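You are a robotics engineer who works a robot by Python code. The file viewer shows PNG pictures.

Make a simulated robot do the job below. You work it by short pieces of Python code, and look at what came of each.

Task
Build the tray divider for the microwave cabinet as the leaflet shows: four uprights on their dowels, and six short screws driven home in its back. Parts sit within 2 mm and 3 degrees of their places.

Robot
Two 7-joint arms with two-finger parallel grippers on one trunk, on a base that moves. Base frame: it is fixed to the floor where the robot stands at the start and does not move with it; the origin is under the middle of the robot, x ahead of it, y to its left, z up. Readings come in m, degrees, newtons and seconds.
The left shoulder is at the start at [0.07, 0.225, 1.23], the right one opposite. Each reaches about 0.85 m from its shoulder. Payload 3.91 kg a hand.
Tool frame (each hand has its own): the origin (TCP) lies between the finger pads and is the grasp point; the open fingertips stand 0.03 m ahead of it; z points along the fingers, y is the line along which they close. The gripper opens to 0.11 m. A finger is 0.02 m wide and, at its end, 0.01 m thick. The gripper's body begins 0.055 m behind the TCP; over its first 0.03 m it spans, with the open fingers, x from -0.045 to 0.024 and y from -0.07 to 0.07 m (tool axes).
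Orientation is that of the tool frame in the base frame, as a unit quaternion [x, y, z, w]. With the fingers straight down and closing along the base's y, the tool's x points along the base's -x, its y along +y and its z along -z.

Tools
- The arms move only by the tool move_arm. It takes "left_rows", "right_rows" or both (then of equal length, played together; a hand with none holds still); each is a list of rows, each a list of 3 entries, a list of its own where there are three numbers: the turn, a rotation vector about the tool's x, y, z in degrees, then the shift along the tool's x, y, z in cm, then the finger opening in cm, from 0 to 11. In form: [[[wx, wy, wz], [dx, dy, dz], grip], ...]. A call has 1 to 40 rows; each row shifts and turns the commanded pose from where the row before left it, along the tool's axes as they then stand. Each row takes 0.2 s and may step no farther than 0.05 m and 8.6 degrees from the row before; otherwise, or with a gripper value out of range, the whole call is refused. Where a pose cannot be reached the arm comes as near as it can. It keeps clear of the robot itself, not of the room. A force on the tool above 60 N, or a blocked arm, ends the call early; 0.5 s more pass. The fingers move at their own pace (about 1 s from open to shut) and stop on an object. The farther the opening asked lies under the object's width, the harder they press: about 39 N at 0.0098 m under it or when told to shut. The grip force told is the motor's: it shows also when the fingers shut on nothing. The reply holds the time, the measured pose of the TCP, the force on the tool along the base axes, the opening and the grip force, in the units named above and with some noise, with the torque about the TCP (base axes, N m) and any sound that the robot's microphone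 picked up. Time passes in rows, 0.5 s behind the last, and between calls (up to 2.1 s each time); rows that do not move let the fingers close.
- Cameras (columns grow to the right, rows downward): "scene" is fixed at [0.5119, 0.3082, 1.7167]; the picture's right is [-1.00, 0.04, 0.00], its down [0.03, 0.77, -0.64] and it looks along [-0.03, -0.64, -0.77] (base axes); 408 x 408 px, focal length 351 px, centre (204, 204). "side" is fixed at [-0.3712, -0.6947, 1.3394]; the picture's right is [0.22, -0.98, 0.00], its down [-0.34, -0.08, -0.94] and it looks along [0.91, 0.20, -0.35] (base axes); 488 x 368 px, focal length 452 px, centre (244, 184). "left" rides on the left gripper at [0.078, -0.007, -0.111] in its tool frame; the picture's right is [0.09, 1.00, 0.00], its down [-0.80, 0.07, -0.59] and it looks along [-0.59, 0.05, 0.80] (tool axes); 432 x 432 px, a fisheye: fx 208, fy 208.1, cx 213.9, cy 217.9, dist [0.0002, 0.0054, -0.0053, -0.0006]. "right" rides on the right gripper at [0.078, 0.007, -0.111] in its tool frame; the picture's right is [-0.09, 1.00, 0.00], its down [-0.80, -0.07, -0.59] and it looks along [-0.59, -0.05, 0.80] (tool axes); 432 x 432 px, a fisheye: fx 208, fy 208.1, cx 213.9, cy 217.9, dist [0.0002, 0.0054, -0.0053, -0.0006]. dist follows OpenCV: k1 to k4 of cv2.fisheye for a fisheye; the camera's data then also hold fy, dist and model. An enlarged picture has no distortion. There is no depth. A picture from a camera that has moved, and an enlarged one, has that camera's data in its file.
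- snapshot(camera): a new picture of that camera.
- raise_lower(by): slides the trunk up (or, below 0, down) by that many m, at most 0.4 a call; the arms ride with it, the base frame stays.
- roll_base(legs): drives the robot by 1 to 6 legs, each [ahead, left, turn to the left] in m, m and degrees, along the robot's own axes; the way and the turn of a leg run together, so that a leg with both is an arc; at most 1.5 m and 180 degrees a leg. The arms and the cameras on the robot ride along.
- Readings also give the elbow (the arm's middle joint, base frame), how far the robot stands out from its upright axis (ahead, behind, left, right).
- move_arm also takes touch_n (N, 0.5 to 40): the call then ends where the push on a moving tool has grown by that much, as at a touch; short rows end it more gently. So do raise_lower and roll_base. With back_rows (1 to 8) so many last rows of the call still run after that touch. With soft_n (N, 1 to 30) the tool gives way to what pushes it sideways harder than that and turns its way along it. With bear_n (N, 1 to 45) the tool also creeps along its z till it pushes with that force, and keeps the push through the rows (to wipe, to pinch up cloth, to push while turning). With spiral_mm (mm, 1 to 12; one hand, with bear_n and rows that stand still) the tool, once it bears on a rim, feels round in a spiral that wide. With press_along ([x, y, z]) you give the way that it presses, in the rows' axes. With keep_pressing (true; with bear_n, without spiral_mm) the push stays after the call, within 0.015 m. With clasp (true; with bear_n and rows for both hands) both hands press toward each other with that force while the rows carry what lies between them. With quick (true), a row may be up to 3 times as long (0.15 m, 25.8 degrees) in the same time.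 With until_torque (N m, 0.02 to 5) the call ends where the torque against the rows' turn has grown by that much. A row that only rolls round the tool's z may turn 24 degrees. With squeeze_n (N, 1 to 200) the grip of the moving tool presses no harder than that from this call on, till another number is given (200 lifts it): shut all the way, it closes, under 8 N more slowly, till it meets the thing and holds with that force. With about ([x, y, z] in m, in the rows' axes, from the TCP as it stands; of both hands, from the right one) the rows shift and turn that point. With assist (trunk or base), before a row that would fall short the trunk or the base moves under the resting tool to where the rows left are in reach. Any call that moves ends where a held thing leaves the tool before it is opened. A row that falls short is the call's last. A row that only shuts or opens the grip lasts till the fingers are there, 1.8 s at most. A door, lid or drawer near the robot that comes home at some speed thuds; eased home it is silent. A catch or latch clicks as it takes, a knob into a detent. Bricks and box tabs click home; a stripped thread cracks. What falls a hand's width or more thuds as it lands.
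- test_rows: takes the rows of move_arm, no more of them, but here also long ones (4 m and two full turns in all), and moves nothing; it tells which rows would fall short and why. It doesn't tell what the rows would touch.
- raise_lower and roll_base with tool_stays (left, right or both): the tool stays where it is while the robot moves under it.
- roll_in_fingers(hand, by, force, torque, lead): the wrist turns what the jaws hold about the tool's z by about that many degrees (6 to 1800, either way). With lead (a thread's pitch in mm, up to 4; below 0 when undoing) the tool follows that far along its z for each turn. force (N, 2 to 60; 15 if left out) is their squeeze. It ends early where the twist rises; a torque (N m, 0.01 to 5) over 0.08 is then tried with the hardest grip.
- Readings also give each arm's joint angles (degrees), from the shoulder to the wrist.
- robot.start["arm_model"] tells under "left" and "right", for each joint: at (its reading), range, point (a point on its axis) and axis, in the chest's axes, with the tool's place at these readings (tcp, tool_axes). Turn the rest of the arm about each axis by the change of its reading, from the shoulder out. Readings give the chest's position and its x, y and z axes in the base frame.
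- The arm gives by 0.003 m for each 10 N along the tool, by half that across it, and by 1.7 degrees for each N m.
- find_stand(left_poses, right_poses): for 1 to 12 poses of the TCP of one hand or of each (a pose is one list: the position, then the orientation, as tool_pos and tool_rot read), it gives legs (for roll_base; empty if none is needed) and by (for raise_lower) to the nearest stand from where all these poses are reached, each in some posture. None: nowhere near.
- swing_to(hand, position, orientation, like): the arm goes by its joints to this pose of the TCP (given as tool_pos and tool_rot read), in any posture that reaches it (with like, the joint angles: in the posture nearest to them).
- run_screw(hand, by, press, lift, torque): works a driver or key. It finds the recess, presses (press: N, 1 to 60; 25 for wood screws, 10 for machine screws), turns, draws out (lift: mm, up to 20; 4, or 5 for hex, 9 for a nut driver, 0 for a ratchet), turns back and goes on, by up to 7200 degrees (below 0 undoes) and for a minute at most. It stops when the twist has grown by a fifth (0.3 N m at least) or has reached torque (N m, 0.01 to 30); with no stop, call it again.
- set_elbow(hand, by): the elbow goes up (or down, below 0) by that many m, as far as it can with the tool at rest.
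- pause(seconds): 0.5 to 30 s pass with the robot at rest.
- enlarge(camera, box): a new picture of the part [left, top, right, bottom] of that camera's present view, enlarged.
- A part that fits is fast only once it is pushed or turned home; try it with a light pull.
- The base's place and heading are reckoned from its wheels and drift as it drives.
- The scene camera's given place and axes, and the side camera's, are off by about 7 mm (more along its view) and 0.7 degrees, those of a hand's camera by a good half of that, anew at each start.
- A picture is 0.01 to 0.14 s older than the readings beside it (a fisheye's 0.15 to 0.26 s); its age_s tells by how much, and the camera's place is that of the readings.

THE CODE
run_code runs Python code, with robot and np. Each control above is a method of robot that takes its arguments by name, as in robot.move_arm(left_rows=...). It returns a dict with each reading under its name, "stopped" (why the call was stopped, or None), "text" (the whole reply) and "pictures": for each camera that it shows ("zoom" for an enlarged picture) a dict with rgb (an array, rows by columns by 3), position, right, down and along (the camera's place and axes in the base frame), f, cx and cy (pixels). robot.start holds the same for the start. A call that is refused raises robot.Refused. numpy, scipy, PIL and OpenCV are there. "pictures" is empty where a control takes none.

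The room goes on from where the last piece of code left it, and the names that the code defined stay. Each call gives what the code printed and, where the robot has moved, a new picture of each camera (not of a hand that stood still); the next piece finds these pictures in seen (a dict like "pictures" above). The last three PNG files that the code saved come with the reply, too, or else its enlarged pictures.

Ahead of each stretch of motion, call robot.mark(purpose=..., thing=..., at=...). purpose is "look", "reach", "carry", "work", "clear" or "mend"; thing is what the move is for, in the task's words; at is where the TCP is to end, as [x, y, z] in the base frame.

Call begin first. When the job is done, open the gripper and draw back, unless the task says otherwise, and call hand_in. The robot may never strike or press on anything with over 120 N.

Request:
begin()

```text
The code runs in /workdir/runs/start0.
time: 0.0
left_tool_pos: [0.3051, -0.0403, 1.1774]
left_tool_rot: [0.0, 1.0, 0.001, -0.001]
left_wrist_force: [-0.4, 0.3, 0.2]
left_moment: [0.0, -0.04, -0.01]
left_grip_width: 0.1098
left_finger_force: 0.0
left_joint angles: [164.7, 7.3, -116.4, 117.0, -33.4, 58.0, -146.7]
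left_elbow: [0.1564, 0.2426, 1.5165]
right_tool_pos: [0.296, -0.4446, 1.1797]
right_tool_rot: [-0.001, 1.0, 0.0, -0.001]
right_wrist_force: [0.0, 1.3, -0.2]
right_moment: [0.05, 0.02, 0.0]
right_grip_width: 0.11
right_finger_force: 0.1
right_joint angles: [25.5, 136.3, -12.8, 119.5, -83.8, 44.9, 106.0]
right_elbow: [-0.0056, -0.437, 1.4308]
trunk travel left (down, up): [-0.725, 0.215]
robot x, y, heading: [0.0007, -0.0002, -0.2]
stands out: [0.357, 0.265, 0.317, 0.515]
chest position: [0.0019, -0.0028, 1.2294]
chest axes: [[1.0, 0.0, -0.0021], [0.0, 1.0, 0.0019], [0.0021, -0.0019, 1.0]]
at 0 s; pictures: scene, right, left, side
```

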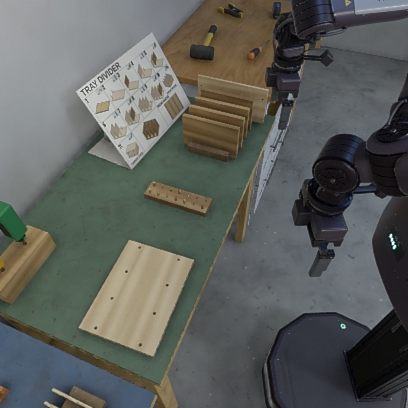

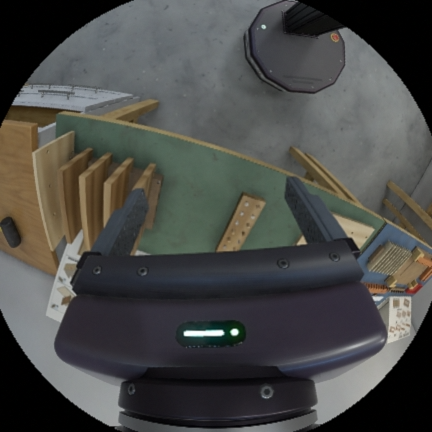

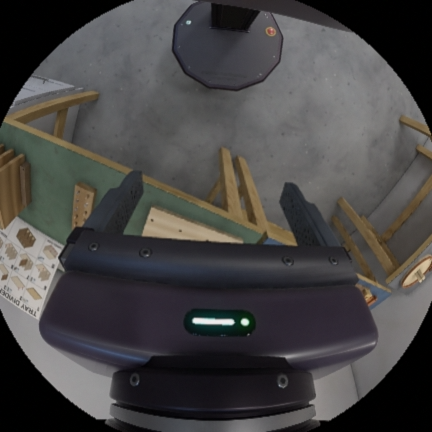

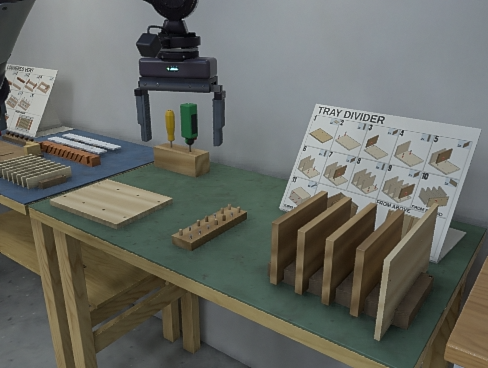

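```python
from PIL import Image
import numpy as np, os
def save(p,name,scale=1):
    im=Image.fromarray(p['rgb'] if isinstance(p,dict) else p)
    if scale!=1: im=im.resize((int(im.width*scale),int(im.height*scale)),Image.LANCZOS)
    im.save(name)
print(robot.start.keys())
print({k:v for k,v in robot.start.items() if k not in('pictures','text')})
for c,p in robot.start['pictures'].items(): print(c,{k:v for k,v in p.items() if k!='rgb'})
r=robot.enlarge(camera='scene',box=[70,25,200,175]); z1=r['pictures']['zoom']; print(r['text'], z1['rgb'].shape); save(z1,'z1.png')
r=robot.enlarge(camera='side',box=[275,95,485,265]); z2=r['pictures']['zoom']; save(z2,'z2.png'); print(z2['rgb'].shape)
```

```text
dict_keys(['stopped', 'text', 'time', 'left_tool_pos', 'left_tool_rot', 'left_wrist_force', 'left_moment', 'left_grip_width', 'left_finger_force', 'left_joint angles', 'left_elbow', 'right_tool_pos', 'right_tool_rot', 'right_wrist_force', 'right_moment', 'right_grip_width', 'right_finger_force', 'right_joint angles', 'right_elbow', 'trunk travel left (down, up)', 'robot x, y, heading', 'stands out', 'chest position', 'chest axes', 'pictures', 'arm_model'])
{'stopped': None, 'time': 0.0, 'left_tool_pos': [0.3051, -0.0403, 1.1774], 'left_tool_rot': [0.0, 1.0, 0.001, -0.001], 'left_wrist_force': [-0.4, 0.3, 0.2], 'left_moment': [0.0, -0.04, -0.01], 'left_grip_width': 0.1098, 'left_finger_force': 0.0, 'left_joint angles': [164.7, 7.3, -116.4, 117.0, -33.4, 58.0, -146.7], 'left_elbow': [0.1564, 0.2426, 1.5165], 'right_tool_pos': [0.296, -0.4446, 1.1797], 'right_tool_rot': [-0.001, 1.0, 0.0, -0.001], 'right_wrist_force': [0.0, 1.3, -0.2], 'right_moment': [0.05, 0.02, 0.0], 'right_grip_width': 0.11, 'right_finger_force': 0.1, 'right_joint angles': [25.5, 136.3, -12.8, 119.5, -83.8, 44.9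, 106.0], 'right_elbow': [-0.0056, -0.437, 1.4308], 'trunk travel left (down, up)': [-0.725, 0.215], 'robot x, y, heading': [0.0007, -0.0002, -0.2], 'stands out': [0.357, 0.265, 0.317, 0.515], 'chest position': [0.0019, -0.0028, 1.2294], 'chest axes': [[1.0, 0.0, -0.0021], [0.0, 1.0, 0.0019], [0.0021, -0.0019, 1.0]], 'arm_model': {'left': {'at': [164.66, 7.25, -116.4, 116.99, -33.37, 57.98, -146.65], 'range': [[-66.0, 170.0], [-23.0, 147.0], [-147.0, 147.0], [2.0, 144.0], [-84.0, 84.0], [-115.0, 115.0], [-172.0, 172.0]], 'point': [[0.0674, 0.1573, 0.0], [0.0674, 0.2273, -0.0001], [0.0909, 0.2388, 0.086], [0.1547, 0.2479, 0.2869], [0.2464, -0.0001, 0.1786], [0.2996, -0.0351, 0.139], [0.2998, -0.0352, 0.084]], 'axis': [[0.0, -1.0, 0.0019], [-0.9649, 0.0005, 0.2626], [-0.2605, -0.128, -0.957], [0.8495, 0.4406, -0.2902], [-0.4403, 0.2892, -0.85], [0.5496, 0.8355, -0.0004], [-0.0032, 0.0026, 1.0]], 'slides': [False, False, False, False, False, False, False], 'tcp': [0.3002, -0.0356, -0.051], 'tool_axes': [[-1.0, -0.0002, -0.0032], [-0.0002, 1.0, -0.0026], [0.0032, -0.0026, -1.0]]}, 'right': {'at': [25.48, 136.33, -12.78, 119.49, -83.76, 44.91, 105.97], 'range': [[-66.0, 170.0], [-23.0, 147.0], [-147.0, 147.0], [2.0, 144.0], [-84.0, 84.0], [-115.0, 115.0], [-172.0, 172.0]], 'point': [[0.0674, -0.1527, 0.0006], [0.0674, -0.2227, 0.0007], [0.0393, -0.2847, 0.0596], [-0.0074, -0.4327, 0.2025], [0.2748, -0.3891, 0.1954], [0.2896, -0.4402, 0.1425], [0.2898, -0.4404, 0.0875]], 'axis': [[0.0, -1.0, 0.0019], [-0.9018, -0.0008, -0.4321], [-0.3125, -0.6893, 0.6536], [-0.0914, 0.7067, 0.7016], [0.1934, -0.6785, 0.7087], [0.9611, 0.2761, 0.0021], [0.0031, -0.0031, -1.0]], 'slides': [False, False, False, False, False, False, False], 'tcp': [0.2902, -0.4408, -0.0475], 'tool_axes': [[-1.0, -0.0011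, -0.0031], [-0.001, 1.0, -0.0031], [0.0031, -0.0031, -1.0]]}}}
scene {'position': array([0.5119, 0.3082, 1.7167]), 'right': array([-0.999 ,  0.0441,  0.    ]), 'down': array([ 0.0339,  0.7692, -0.6381]), 'along': array([-0.0281, -0.6375, -0.77  ]), 'f': 350.8, 'cx': 204.0, 'cy': 204.0, 'age_s': 0.08}
right {'position': array([ 0.2175, -0.4399,  1.2909]), 'right': array([0.0853, 0.9963, 0.    ]), 'down': array([ 0.8014, -0.0687,  0.5941]), 'along': array([ 0.5919, -0.0507, -0.8044]), 'f': 208.0, 'cx': 213.9, 'cy': 217.9, 'fy': 208.1, 'dist': array([ 0.0002,  0.0054, -0.0053, -0.0006]), 'model': 'fisheye', 'age_s': 0.198}
left {'position': array([ 0.2278, -0.0464,  1.289 ]), 'right': array([-0.0881,  0.9961,  0.0015]), 'down': array([0.8009, 0.07  , 0.5946]), 'along': array([ 0.5922,  0.0537, -0.804 ]), 'f': 208.0, 'cx': 213.9, 'cy': 217.9, 'fy': 208.1, 'dist': array([ 0.0002,  0.0054, -0.0053, -0.0006]), 'model': 'fisheye', 'age_s': 0.23}
side {'position': array([-0.3712, -0.6947,  1.3394]), 'right': array([ 0.2179, -0.976 ,  0.    ]), 'down': array([-0.3436, -0.0767, -0.936 ]), 'along': array([ 0.9135,  0.2039, -0.3521]), 'f': 451.6, 'cx': 244.0, 'cy': 184.0, 'age_s': 0.091}
2.72 times; it has an f, cx and cy of its own (408, 408, 3)
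(368, 488, 3)
at 0 s; pictures: z1.png, z2.png
```

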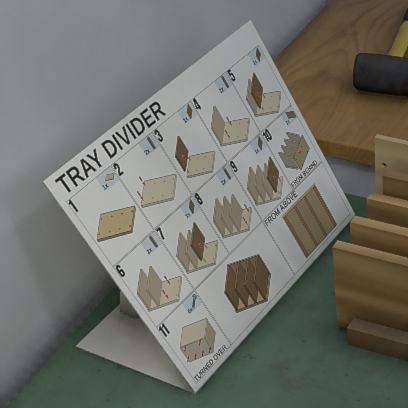

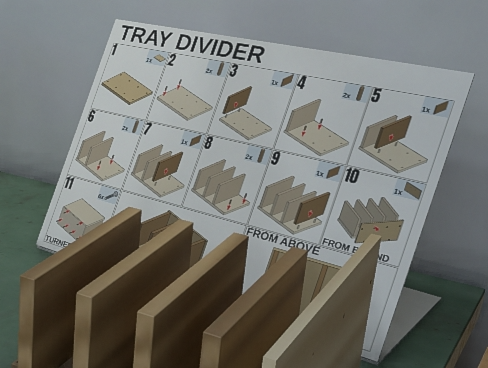

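```python
def zoom(cam,box,name,scale=2):
    r=robot.enlarge(camera=cam,box=box); z=r['pictures']['zoom']; save(z,name,scale); return z
zoom('side',[305,110,386,171],'z1.png'); zoom('side',[380,115,471,183],'z2.png'); zoom('side',[295,150,386,218],'z3.png')
```

```text
at 0 s; pictures: z1.png, z2.png, z3.png
```

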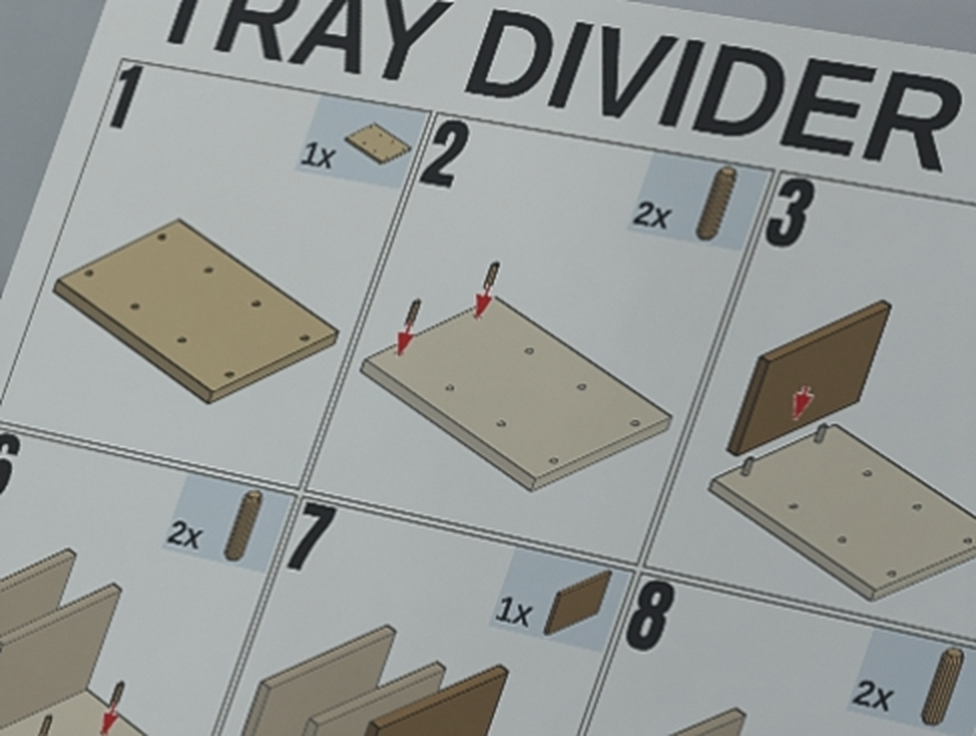

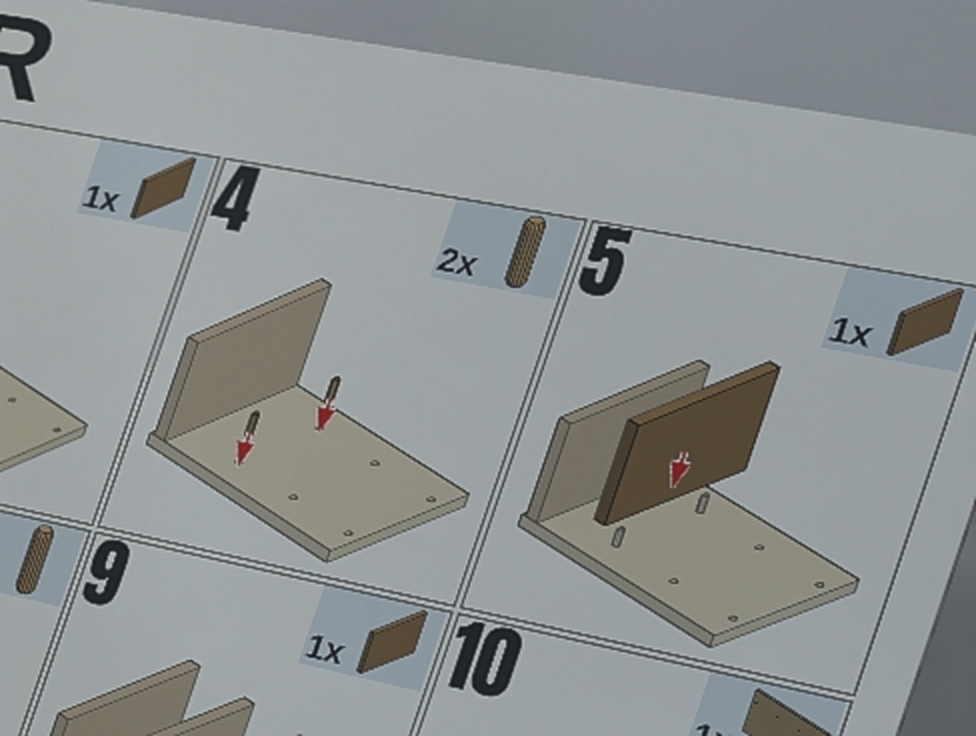

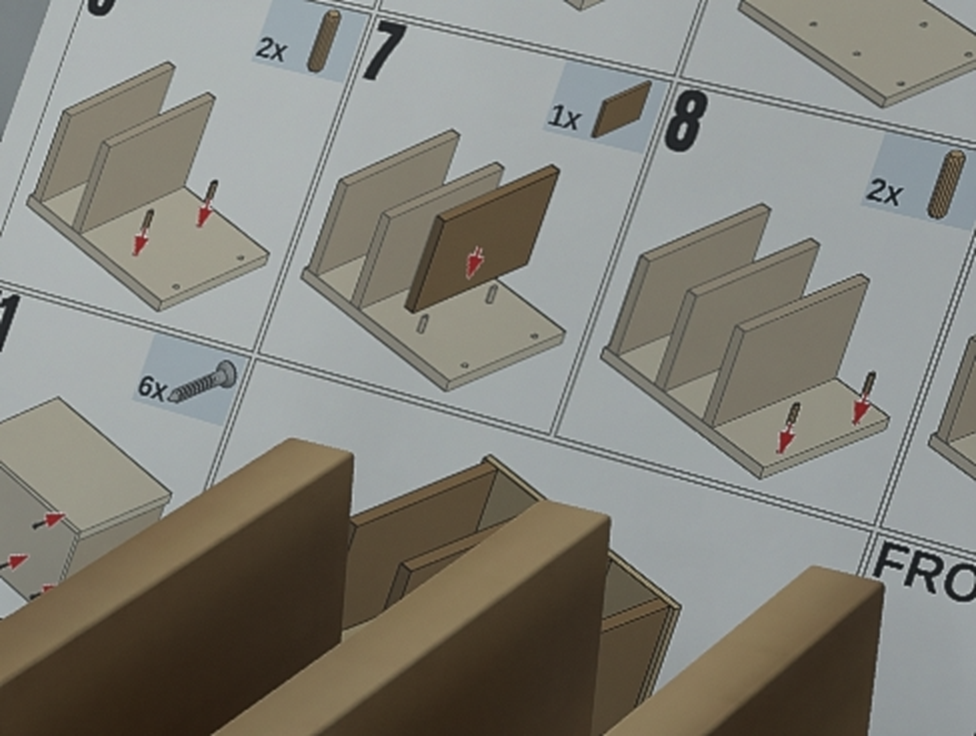

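```python
zoom('side',[380,155,461,216],'z1.png'); zoom('scene',[105,105,173,173],'z2.png'); zoom('scene',[135,60,203,128],'z3.png')
```

```text
at 0 s; pictures: z1.png, z2.png, z3.png
```

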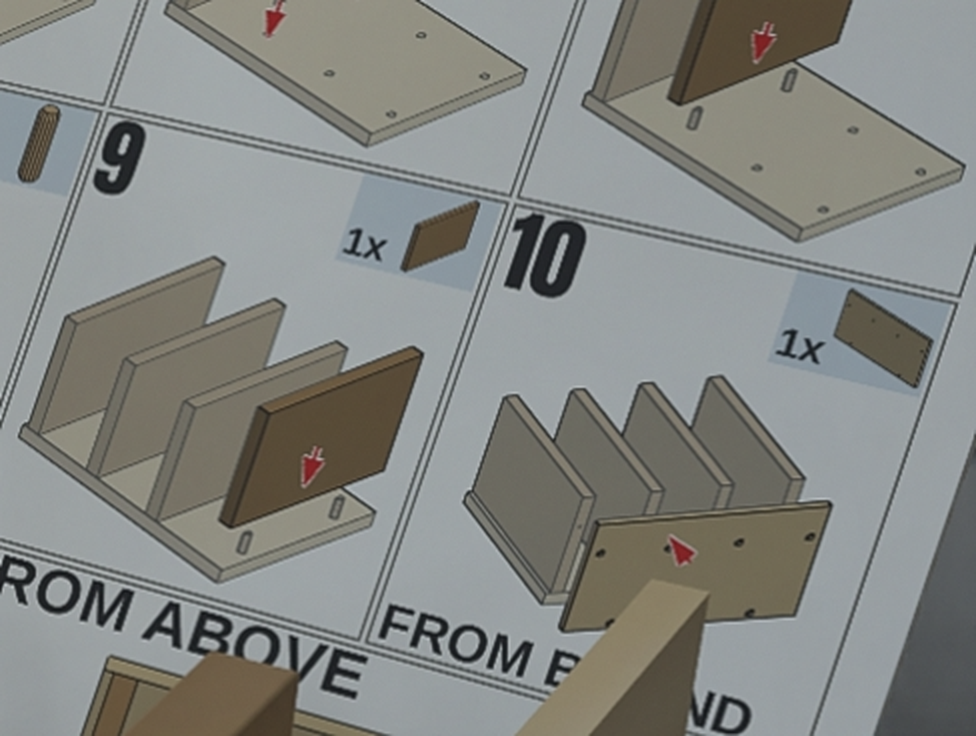

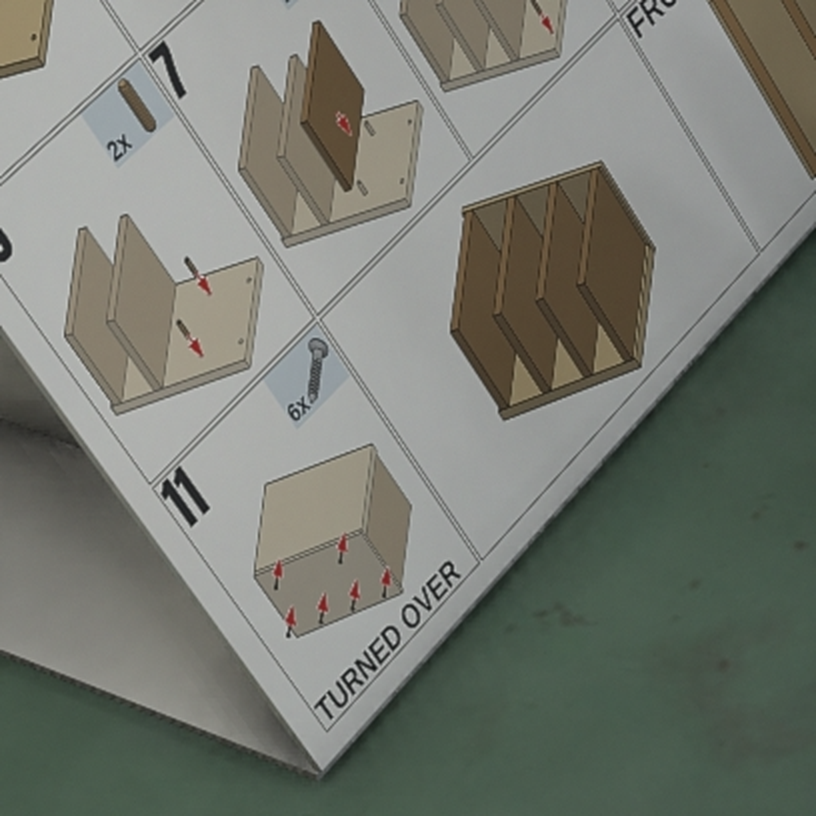

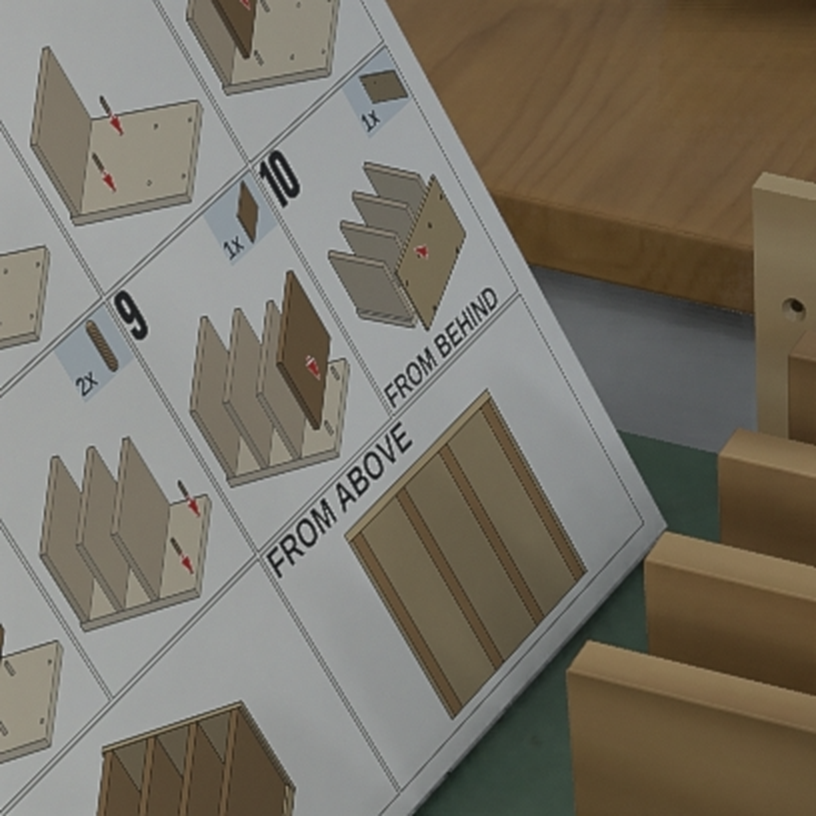

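```python
zoom('scene',[70,230,205,365],'z1.png'); zoom('scene',[140,160,218,238],'z2.png'); zoom('scene',[175,68,275,168],'z3.png')
```

```text
at 0 s; pictures: z1.png, z2.png, z3.png
```

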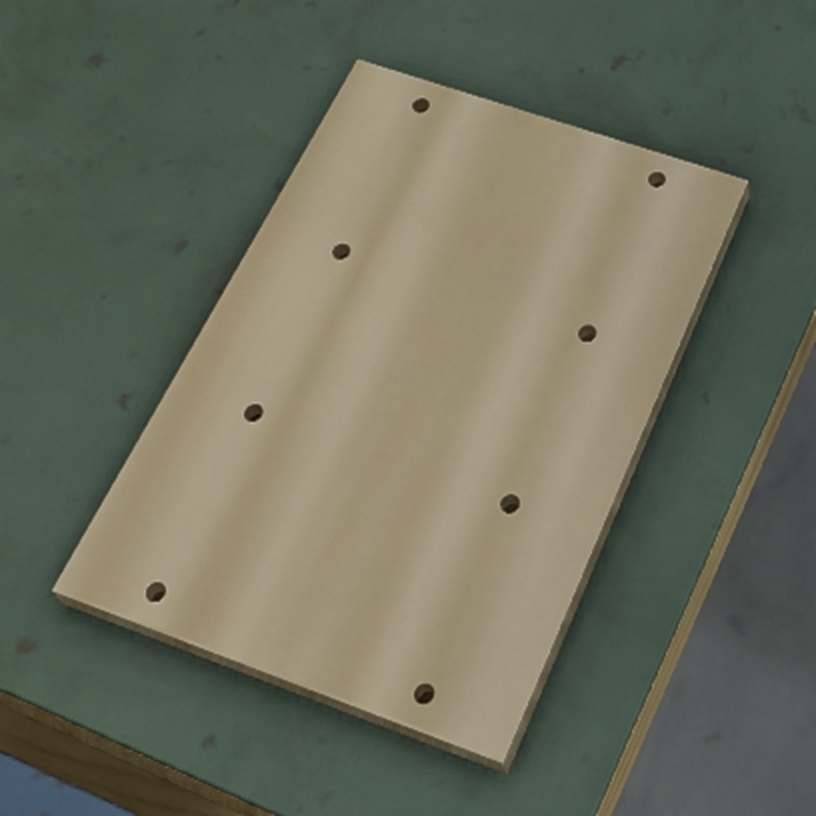

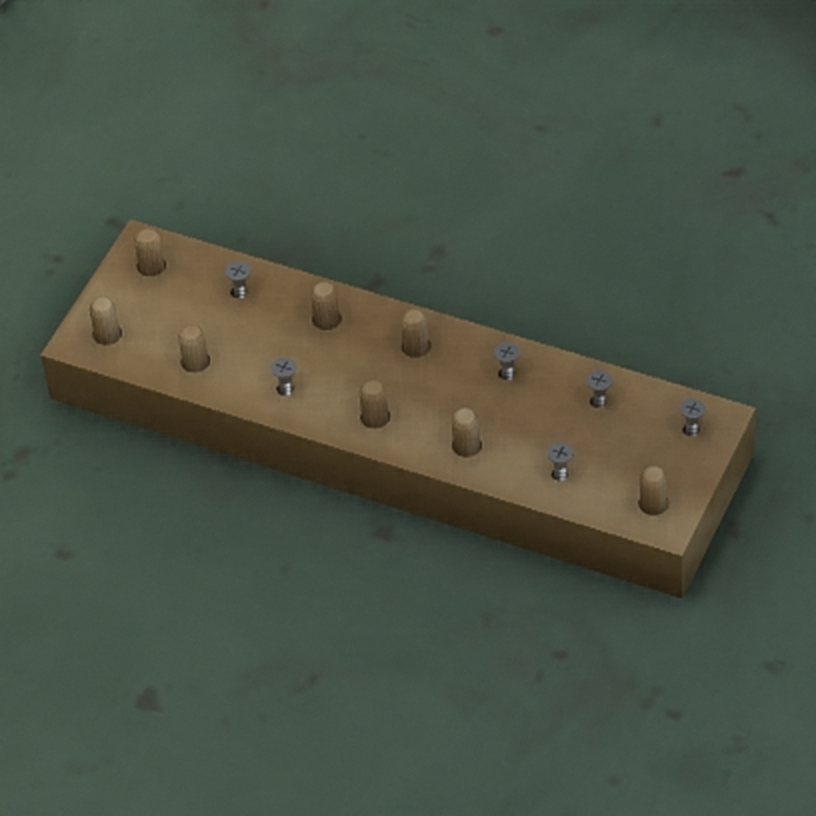

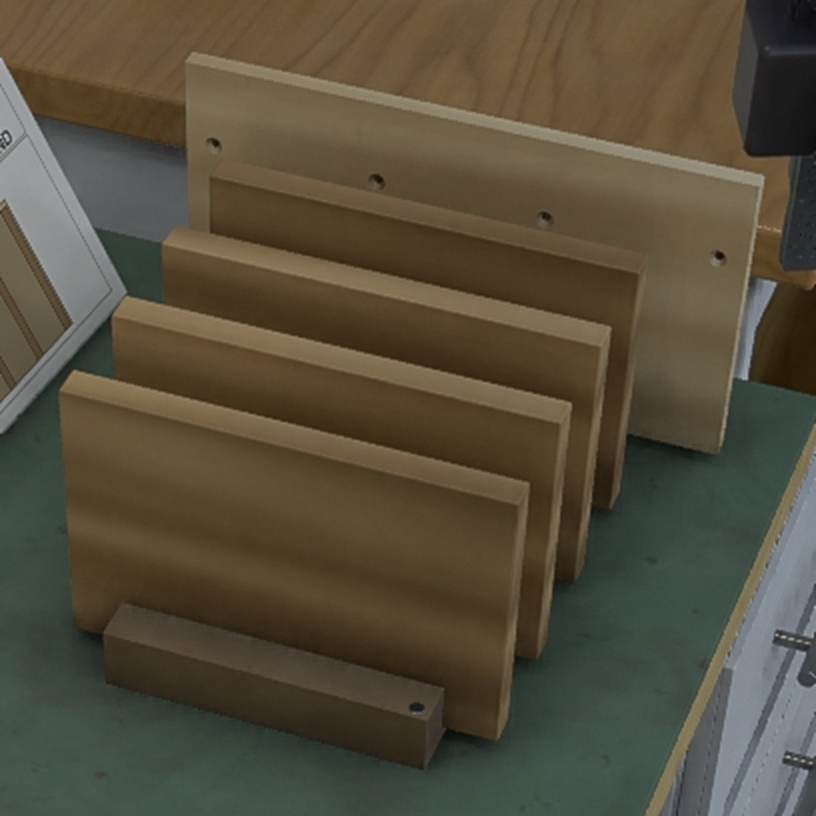

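```python
zoom('side',[165,192,256,260],'z1.png'); zoom('side',[130,95,240,185],'z2.png'); zoom('side',[260,180,460,345],'z3.png')
```

```text
at 0 s; pictures: z1.png, z2.png, z3.png
```

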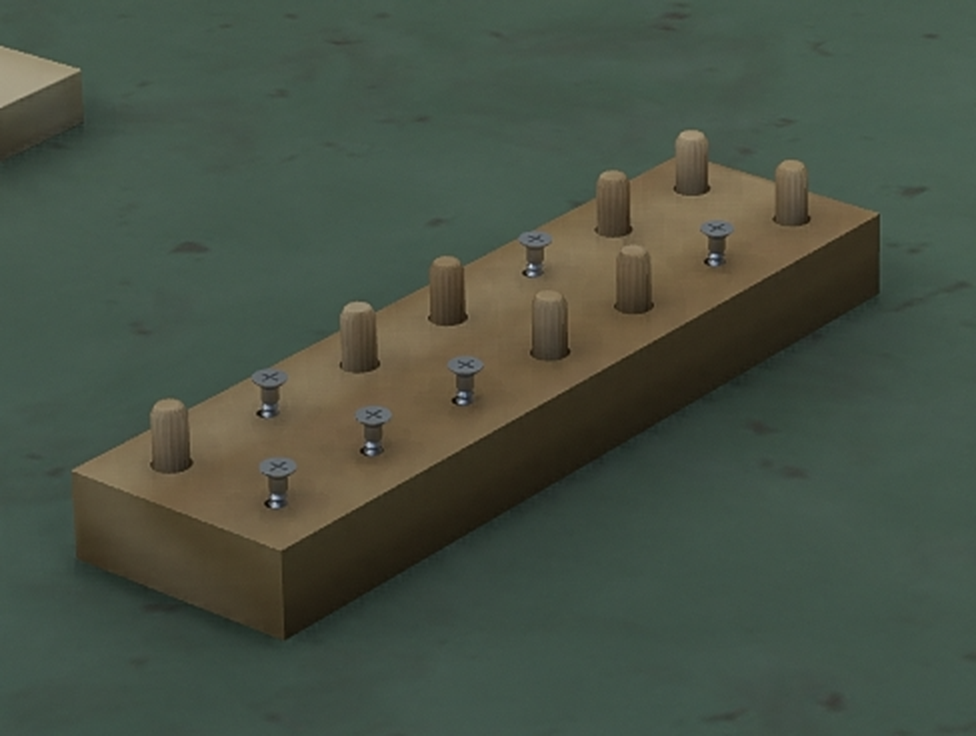

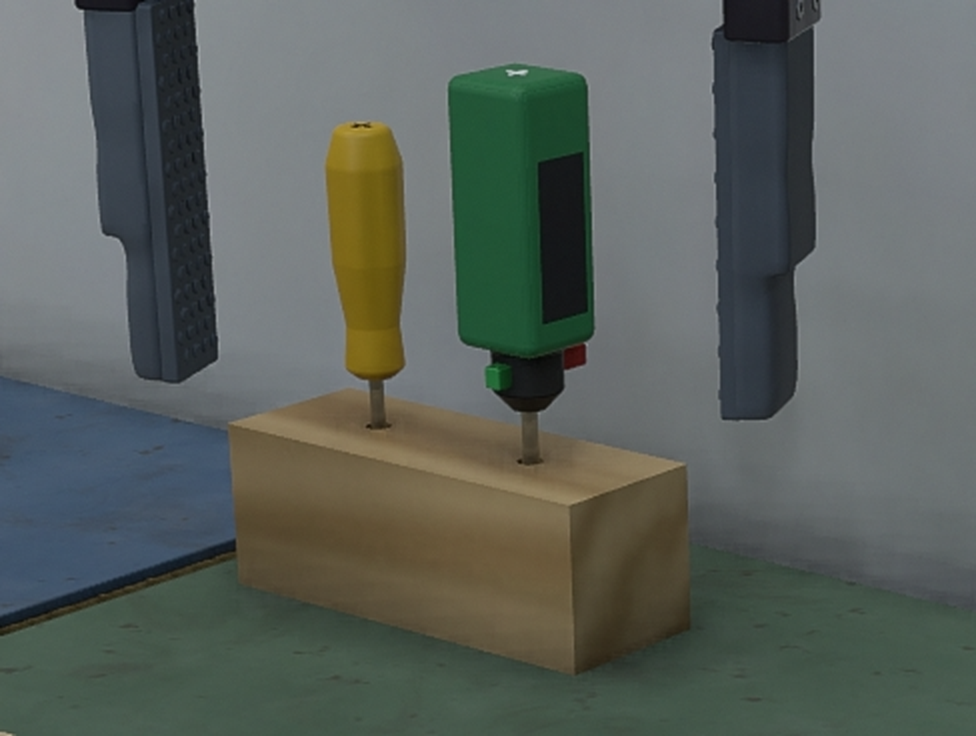

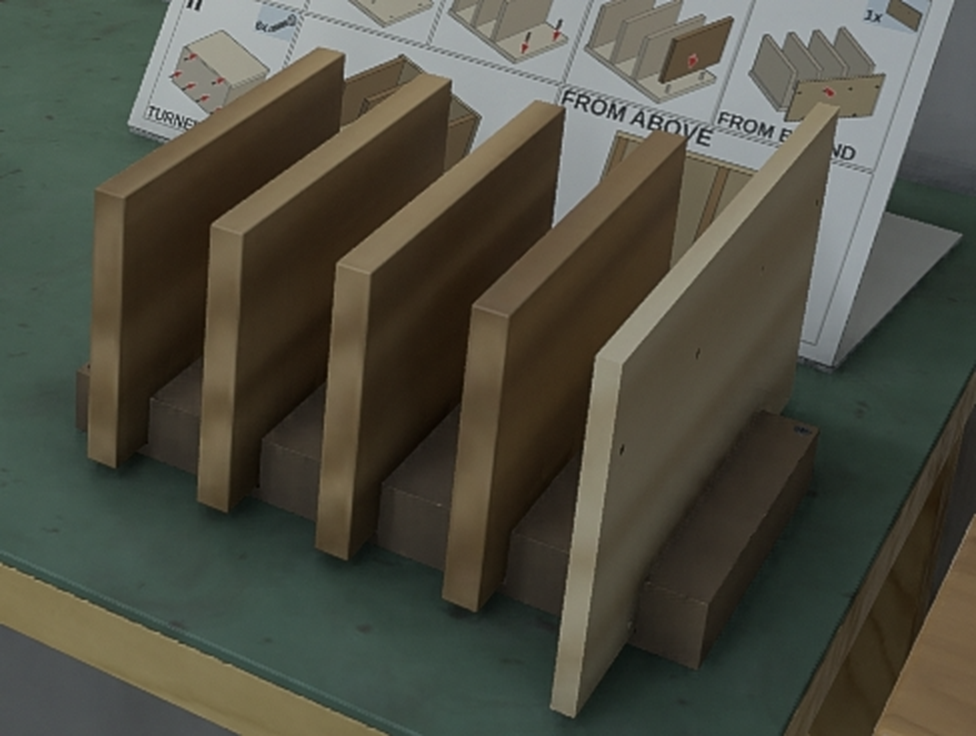

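```python
import cv2
from scipy.spatial.transform import Rotation as Rot
from scipy.optimize import least_squares
np.set_printoptions(precision=4,suppress=True,linewidth=160)
zA=zoom('scene',[70,230,205,365],'a.png'); print({k:v for k,v in zA.items() if k!='rgb'})
zB=zoom('side',[45,150,180,252],'z1.png'); print({k:v for k,v in zB.items() if k!='rgb'})
zC=zoom('side',[45,175,126,236],'z2.png');
zD=zoom('right',[200,170,290,260],'z3.png'); print({k:v for k,v in zD.items() if k!='rgb'})
```

```text
{'position': array([0.5119, 0.3082, 1.7167]), 'right': array([-0.999 ,  0.0441,  0.    ]), 'down': array([ 0.0339,  0.7692, -0.6381]), 'along': array([-0.0281, -0.6375, -0.77  ]), 'f': 1060.2, 'cx': 405.0, 'cy': -78.6, 'age_s': 0.08}
{'position': array([-0.3712, -0.6947,  1.3394]), 'right': array([ 0.2179, -0.976 ,  0.    ]), 'down': array([-0.3436, -0.0767, -0.936 ]), 'along': array([ 0.9135,  0.2039, -0.3521]), 'f': 1629.4, 'cx': 718.4, 'cy': 122.7, 'age_s': 0.091}
{'position': array([ 0.2175, -0.4399,  1.2909]), 'right': array([0.0853, 0.9963, 0.    ]), 'down': array([ 0.8014, -0.0687,  0.5941]), 'along': array([ 0.5919, -0.0507, -0.8044]), 'f': 937.7, 'cx': 64.7, 'cy': 230.1, 'age_s': 0.198}
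at 0 s; pictures: z1.png, z2.png, z3.png
```

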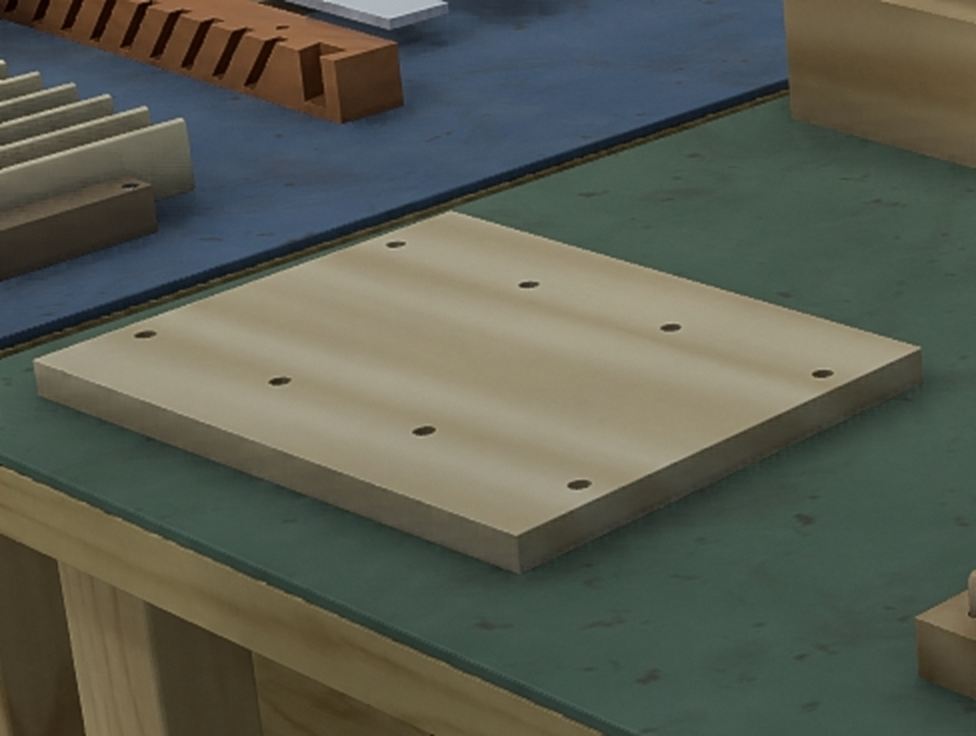

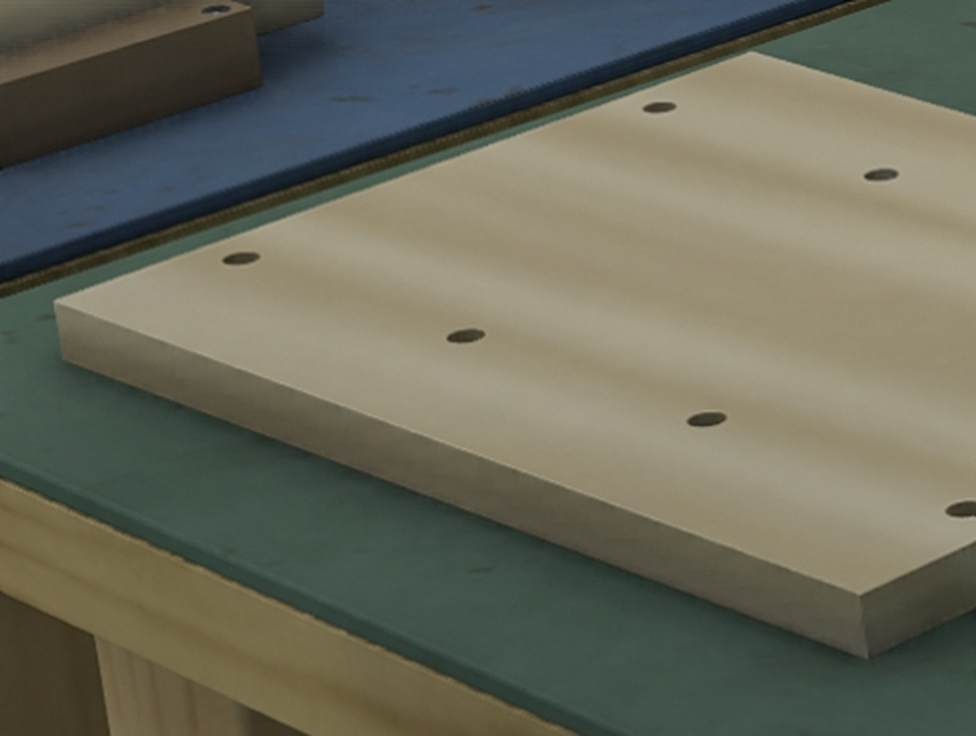

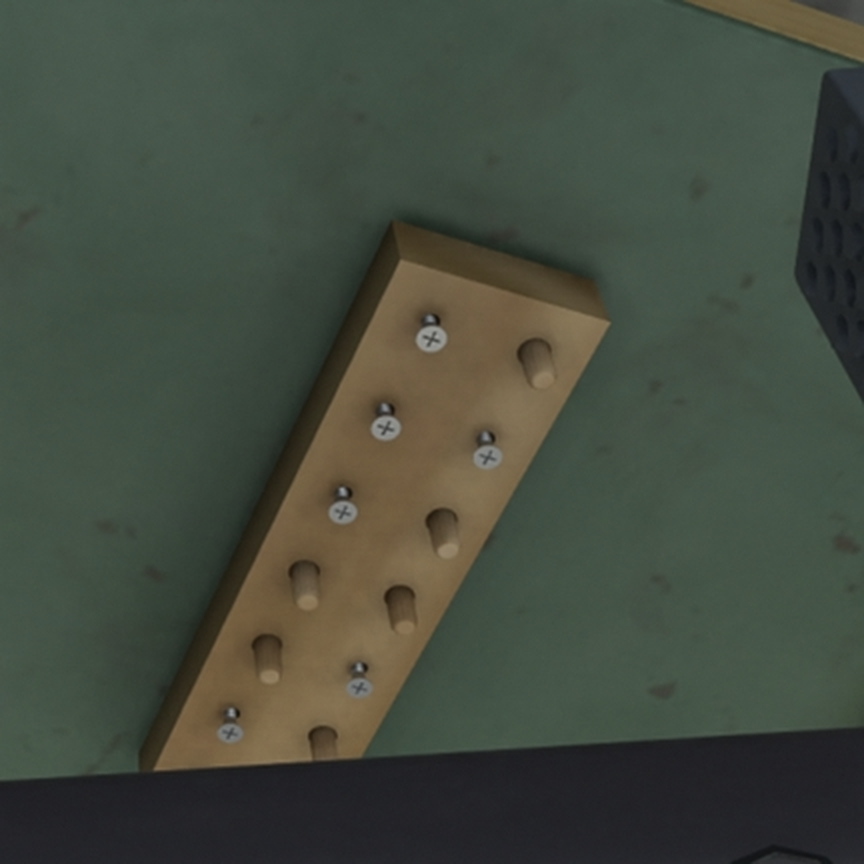

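```python
zE=zoom('scene',[140,160,218,238],'a.png'); zF=zoom('side',[165,192,256,260],'a.png')
zG=zoom('scene',[175,68,275,168],'a.png'); zH=zoom('side',[260,180,460,345],'a.png')
def RC(z): return np.stack([z['right'],z['down'],z['along']],1)
def nrm(z,uv,s=2): return np.array([(uv[0]/s-z['cx'])/z['f'],(uv[1]/s-z['cy'])/z['f']])
def ray(z,uv,s=2):
    d=RC(z)@np.r_[nrm(z,uv,s),1]; return np.array(z['position']),d/np.linalg.norm(d)
def tri(rays):
    A=np.zeros((3,3));b=np.zeros(3)
    for o,d in rays:
        M=np.eye(3)-np.outer(d,d);A+=M;b+=M@o
    p=np.linalg.solve(A,b); return p,[round(1000*np.linalg.norm(np.cross(p-o,d)),1) for o,d in rays]
def blob(z,uv,rad,s=2,dark=True):
    g=z['rgb'].astype(float).mean(2); u,v=uv[0]/s,uv[1]/s
    x0,y0=int(u-rad),int(v-rad); w=g[max(y0,0):y0+2*rad+1,max(x0,0):x0+2*rad+1]; x0=max(x0,0);y0=max(y0,0)
    bg=np.median(np.r_[w[0],w[-1],w[:,0],w[:,-1]])
    d=(bg-w) if dark else (w-bg)
    th=0.25*d.max(); m=np.clip((d-0.5*th)/th,0,1)
    n,lab=cv2.connectedComponents((m>0).astype(np.uint8)); k=lab[np.unravel_index(np.argmax(d),d.shape)]
    m=m*(lab==k)
    yy,xx=np.mgrid[:w.shape[0],:w.shape[1]]
    return (s*((m*xx).sum()/m.sum()+x0+.5), s*((m*yy).sum()/m.sum()+y0+.5))
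P={}
# base holes: row 0 = robot's left; n near, f far
sc={'h0n':(424,693),'h1n':(510,503),'h2n':(587,333),'h3n':(657,179),'h0f':(156,592),'h1f':(254,412),'h2f':(341,251),'h3f':(421,105)}
sd={'h0n':(145,334),'h1n':(280,381),'h2n':(424,430),'h3n':(579,484),'h0f':(396,244),'h1f':(529,285),'h2f':(671,327),'h3f':(823,373)}
OBS=[]
for k in sc:
    OBS.append((k,'scene',zA,blob(zA,sc[k],9))); OBS.append((k,'side',zB,blob(zB,sd[k],10)))
for k,a,b in [('c0n',(506,764),(34,360)),('c3n',(749,181),(517,535)),('c3f',(358,59),(921,347)),('c0f',(53,591),(452,211))]:
    OBS+= [(k,'scene',zA,a),(k,'side',zB,b)]
# hardware: L row (robot's left) / R row; index 0 nearest
hw={'L0':((654,473),(169,405),(541,379)),'L1':((561,453),(269,377),(487,457)),'L2':((464,414),(358,308),(447,549)),'L3':((372,387),(447,262),(404,625)),'L4':((284,368),(535,239),(360,688)),'L5':((191,331),(613,175),None),'L6':((102,303),(691,135),None),
'R0':((693,408),(278,467),(431,339)),'R1':((600,381),(373,414),(386,428)),'R2':((507,353),(465,365),(343,512)),'R3':((414,316),(549,296),(307,601)),'R4':((323,288),(633,251),(269,675)),'R5':((238,271),(717,228),(230,733)),'R6':((147,235),(792,165),None)}
for k,(a,b,c) in hw.items():
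    OBS+=[(k,'scene',zE,a),(k,'side',zF,b)]
    if c: OBS.append((k,'right',zD,c))
for k,a,b,c in [('bkLn',(683,555),(73,471),(610,322)),('bkRn',(756,408),(283,550),(401,260)),('bkRf',(131,219),(879,212),None)]:
    OBS+=[(k,'scene',zE,a),(k,'side',zF,b)]
    if c: OBS.append((k,'right',zD,c))
for k,a,b in [('u0nL',(519,505),(95,191)),('u0nR',(529,483),(125,197)),('u1nL',(561,423),(211,226)),('u1nR',(571,403),(243,233)),('u2nL',(601,346),(336,264)),('u2nR',(611,326),(371,272)),('u3nL',(639,274),(472,306)),('u3nR',(648,255),(509,315)),
  ('u0fL',(60,391),(318,47)),('u0fR',(73,371),(345,53)),('u1fR',(126,296),(451,78)),('u2fR',(175,227),(565,106)),('u3fR',(222,160),(687,135)),('bnL',(759,186),(595,355)),('bnR',(764,175),(622,362)),('bfR',(192,52),(840,106)),('u0nLb',(499,741),(88,459))]:
    OBS+=[(k,'scene',zG,a),(k,'side',zH,b)]
names=list(dict.fromkeys(o[0] for o in OBS))
for k in names:
    p,e=tri([ray(o[2],o[3]) for o in OBS if o[0]==k]); P[k]=p; print(k,p,e)
```

```text
h0n [0.647  0.0338 0.8715] [np.float64(3.7), np.float64(3.7)]
h1n [ 0.6172 -0.0409  0.8715] [np.float64(3.9), np.float64(3.9)]
h2n [ 0.5873 -0.1156  0.8719] [np.float64(4.0), np.float64(4.0)]
h3n [ 0.5572 -0.1904  0.8722] [np.float64(4.2), np.float64(4.2)]
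h0f [ 0.755  -0.0078  0.8792] [np.float64(3.6), np.float64(3.6)]
h1f [ 0.7268 -0.0845  0.8722] [np.float64(4.4), np.float64(4.4)]
h2f [ 0.6972 -0.1591  0.8724] [np.float64(4.6), np.float64(4.6)]
h3f [ 0.6672 -0.2338  0.8728] [np.float64(4.9), np.float64(4.9)]
c0n [0.6147 0.0604 0.8711] [np.float64(2.9), np.float64(2.9)]
c3n [ 0.5155 -0.1884  0.8722] [np.float64(3.7), np.float64(3.7)]
c3f [ 0.6987 -0.2605  0.8736] [np.float64(5.1), np.float64(5.1)]
c0f [ 0.798  -0.0125  0.8721] [np.float64(4.0), np.float64(4.0)]
L0 [ 0.4865 -0.3611  0.8957] [np.float64(4.6), np.float64(6.8), np.float64(4.7)]
L1 [ 0.5132 -0.3734  0.8911] [np.float64(4.7), np.float64(7.0), np.float64(5.0)]
L2 [ 0.5405 -0.3846  0.896 ] [np.float64(5.4), np.float64(7.2), np.float64(4.6)]
L3 [ 0.5673 -0.3962  0.8959] [np.float64(5.5), np.float64(6.9), np.float64(4.4)]
L4 [ 0.594  -0.4086  0.8914] [np.float64(5.6), np.float64(7.3), np.float64(4.9)]
L5 [ 0.6198 -0.4225  0.8942] [np.float64(5.9), np.float64(5.9)]
L6 [ 0.6468 -0.4343  0.8944] [np.float64(6.2), np.float64(6.2)]
R0 [ 0.4743 -0.3887  0.8911] [np.float64(4.9), np.float64(7.3), np.float64(5.5)]
R1 [ 0.5012 -0.4002  0.8913] [np.float64(4.9), np.float64(7.2), np.float64(5.3)]
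R2 [ 0.5283 -0.4121  0.8913] [np.float64(5.2), np.float64(7.3), np.float64(5.2)]
R3 [ 0.5553 -0.4231  0.8963] [np.float64(5.6), np.float64(7.3), np.float64(4.9)]
R4 [ 0.5823 -0.4349  0.8964] [np.float64(6.1), np.float64(7.5), np.float64(4.8)]
R5 [ 0.6087 -0.4473  0.8917] [np.float64(6.1), np.float64(7.6), np.float64(5.0)]
R6 [ 0.6346 -0.4615  0.8945] [np.float64(6.2), np.float64(6.2)]
bkLn [ 0.4793 -0.3417  0.8819] [np.float64(4.4), np.float64(6.8), np.float64(5.2)]
bkRn [ 0.4556 -0.3954  0.8825] [np.float64(4.8), np.float64(7.1), np.float64(5.8)]
bkRf [ 0.6419 -0.4807  0.8814] [np.float64(6.4), np.float64(6.4)]
u0nL [ 0.3578 -0.5878  0.9938] [np.float64(6.6), np.float64(6.6)]
u0nR [ 0.3526 -0.6005  0.9947] [np.float64(6.3), np.float64(6.3)]
u1nL [ 0.3354 -0.637   0.9949] [np.float64(7.1), np.float64(7.1)]
u1nR [ 0.3301 -0.6496  0.9956] [np.float64(6.7), np.float64(6.7)]
u2nL [ 0.313  -0.686   0.9959] [np.float64(7.5), np.float64(7.5)]
u2nR [ 0.3074 -0.6988  0.9968] [np.float64(7.3), np.float64(7.3)]
u3nL [ 0.2907 -0.7351  0.9964] [np.float64(7.8), np.float64(7.8)]
u3nR [ 0.2853 -0.7476  0.9973] [np.float64(7.8), np.float64(7.8)]
u0fL [ 0.5388 -0.666   0.9947] [np.float64(7.8), np.float64(7.8)]
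u0fR [ 0.5334 -0.6789  0.9949] [np.float64(7.9), np.float64(7.9)]
u1fR [ 0.5105 -0.7279  0.9962] [np.float64(8.4), np.float64(8.4)]
u2fR [ 0.4883 -0.7771  0.9964] [np.float64(8.6), np.float64(8.6)]
u3fR [ 0.4659 -0.8263  0.9972] [np.float64(9.0), np.float64(9.0)]
bnL [ 0.2354 -0.7723  1.013 ] [np.float64(8.3), np.float64(8.3)]
bnR [ 0.232  -0.7803  1.0133] [np.float64(8.2), np.float64(8.2)]
bfR [ 0.477  -0.8877  1.0128] [np.float64(10.0), np.float64(10.0)]
u0nLb [ 0.3566 -0.5876  0.8684] [np.float64(6.0), np.float64(6.0)]
at 0 s; pictures: a.png
```

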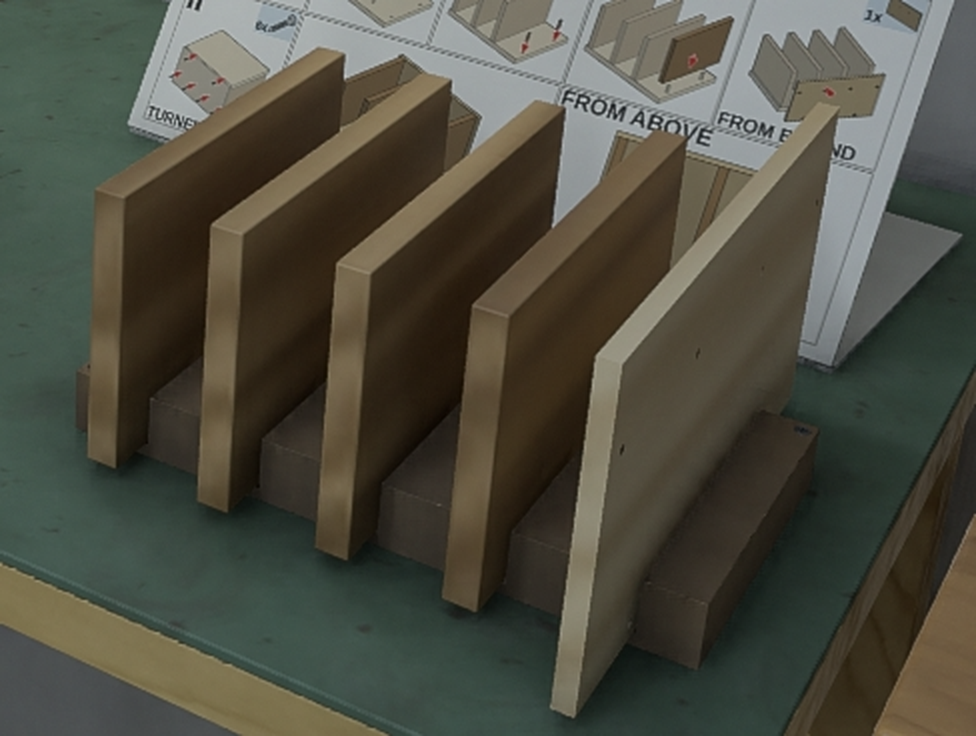

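```python
import time
z=zoom('left',[60,0,340,280],'z1.png'); zL0=z
zS=zoom('scene',[0,195,75,305],'z2.png')
zT=zoom('side',[130,95,240,185],'a.png')
zoom('side',[0,180,250,368],'z3.png')
print({k:v for k,v in zS.items() if k!='rgb'})
def onz(z,uv,h,s=2):
    o,d=ray(z,uv,s); return o+d*(h-o[2])/d[2]
th=np.radians(-21.8); A=np.array([np.cos(th),np.sin(th),0]);B=np.array([-np.sin(th),np.cos(th),0])
sc0=robot.start['pictures']['scene']
for uv in [(160,386),(277,118),(0,313),(190,112)]:
    p=onz(sc0,uv,0.858,1); print(uv,p,p@A,p@B)
for k in ['c0n','c3n','c3f','c0f','L0','L6','R0','u0nL','u0fL','bnL','bfR']: print(k,P[k]@A,P[k]@B)
```

```text
{'position': array([0.5119, 0.3082, 1.7167]), 'right': array([-0.999 ,  0.0441,  0.    ]), 'down': array([ 0.0339,  0.7692, -0.6381]), 'along': array([-0.0281, -0.6375, -0.77  ]), 'f': 1301.2, 'cx': 756.7, 'cy': 33.4, 'age_s': 0.08}
(160, 386) [0.6014 0.1179 0.858 ] 0.5146143454159842 0.33285383925975937
(277, 118) [ 0.17   -0.8351  0.858 ] 0.46795711940169504 -0.7122108053897606
(0, 313) [ 1.0115 -0.0679  0.858 ] 0.9644217292726857 0.3125628471244784
(190, 112) [ 0.516  -0.8901  0.858 ] 0.8096527362923528 -0.6348149385548942
c0n 0.5483533237699596 0.28436307439360486
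c3n 0.5486100913643134 0.016558068936655956
c3f 0.7455040590165122 0.017663522964184997
c0f 0.7455407321488775 0.2847515493201293
L0 0.5858275504985753 -0.15460098994013158
L6 0.7618516745105051 -0.16304083961924493
R0 0.5847479754594486 -0.1847467473194617
u0nL 0.5504909662780195 -0.4128989458227652
u0fL 0.7475705903942117 -0.41825145953805376
bnL 0.5053246607834866 -0.6296314116427575
bfR 0.7725889316357543 -0.6470912257542951
at 0 s; pictures: z2.png, a.png, z3.png
```

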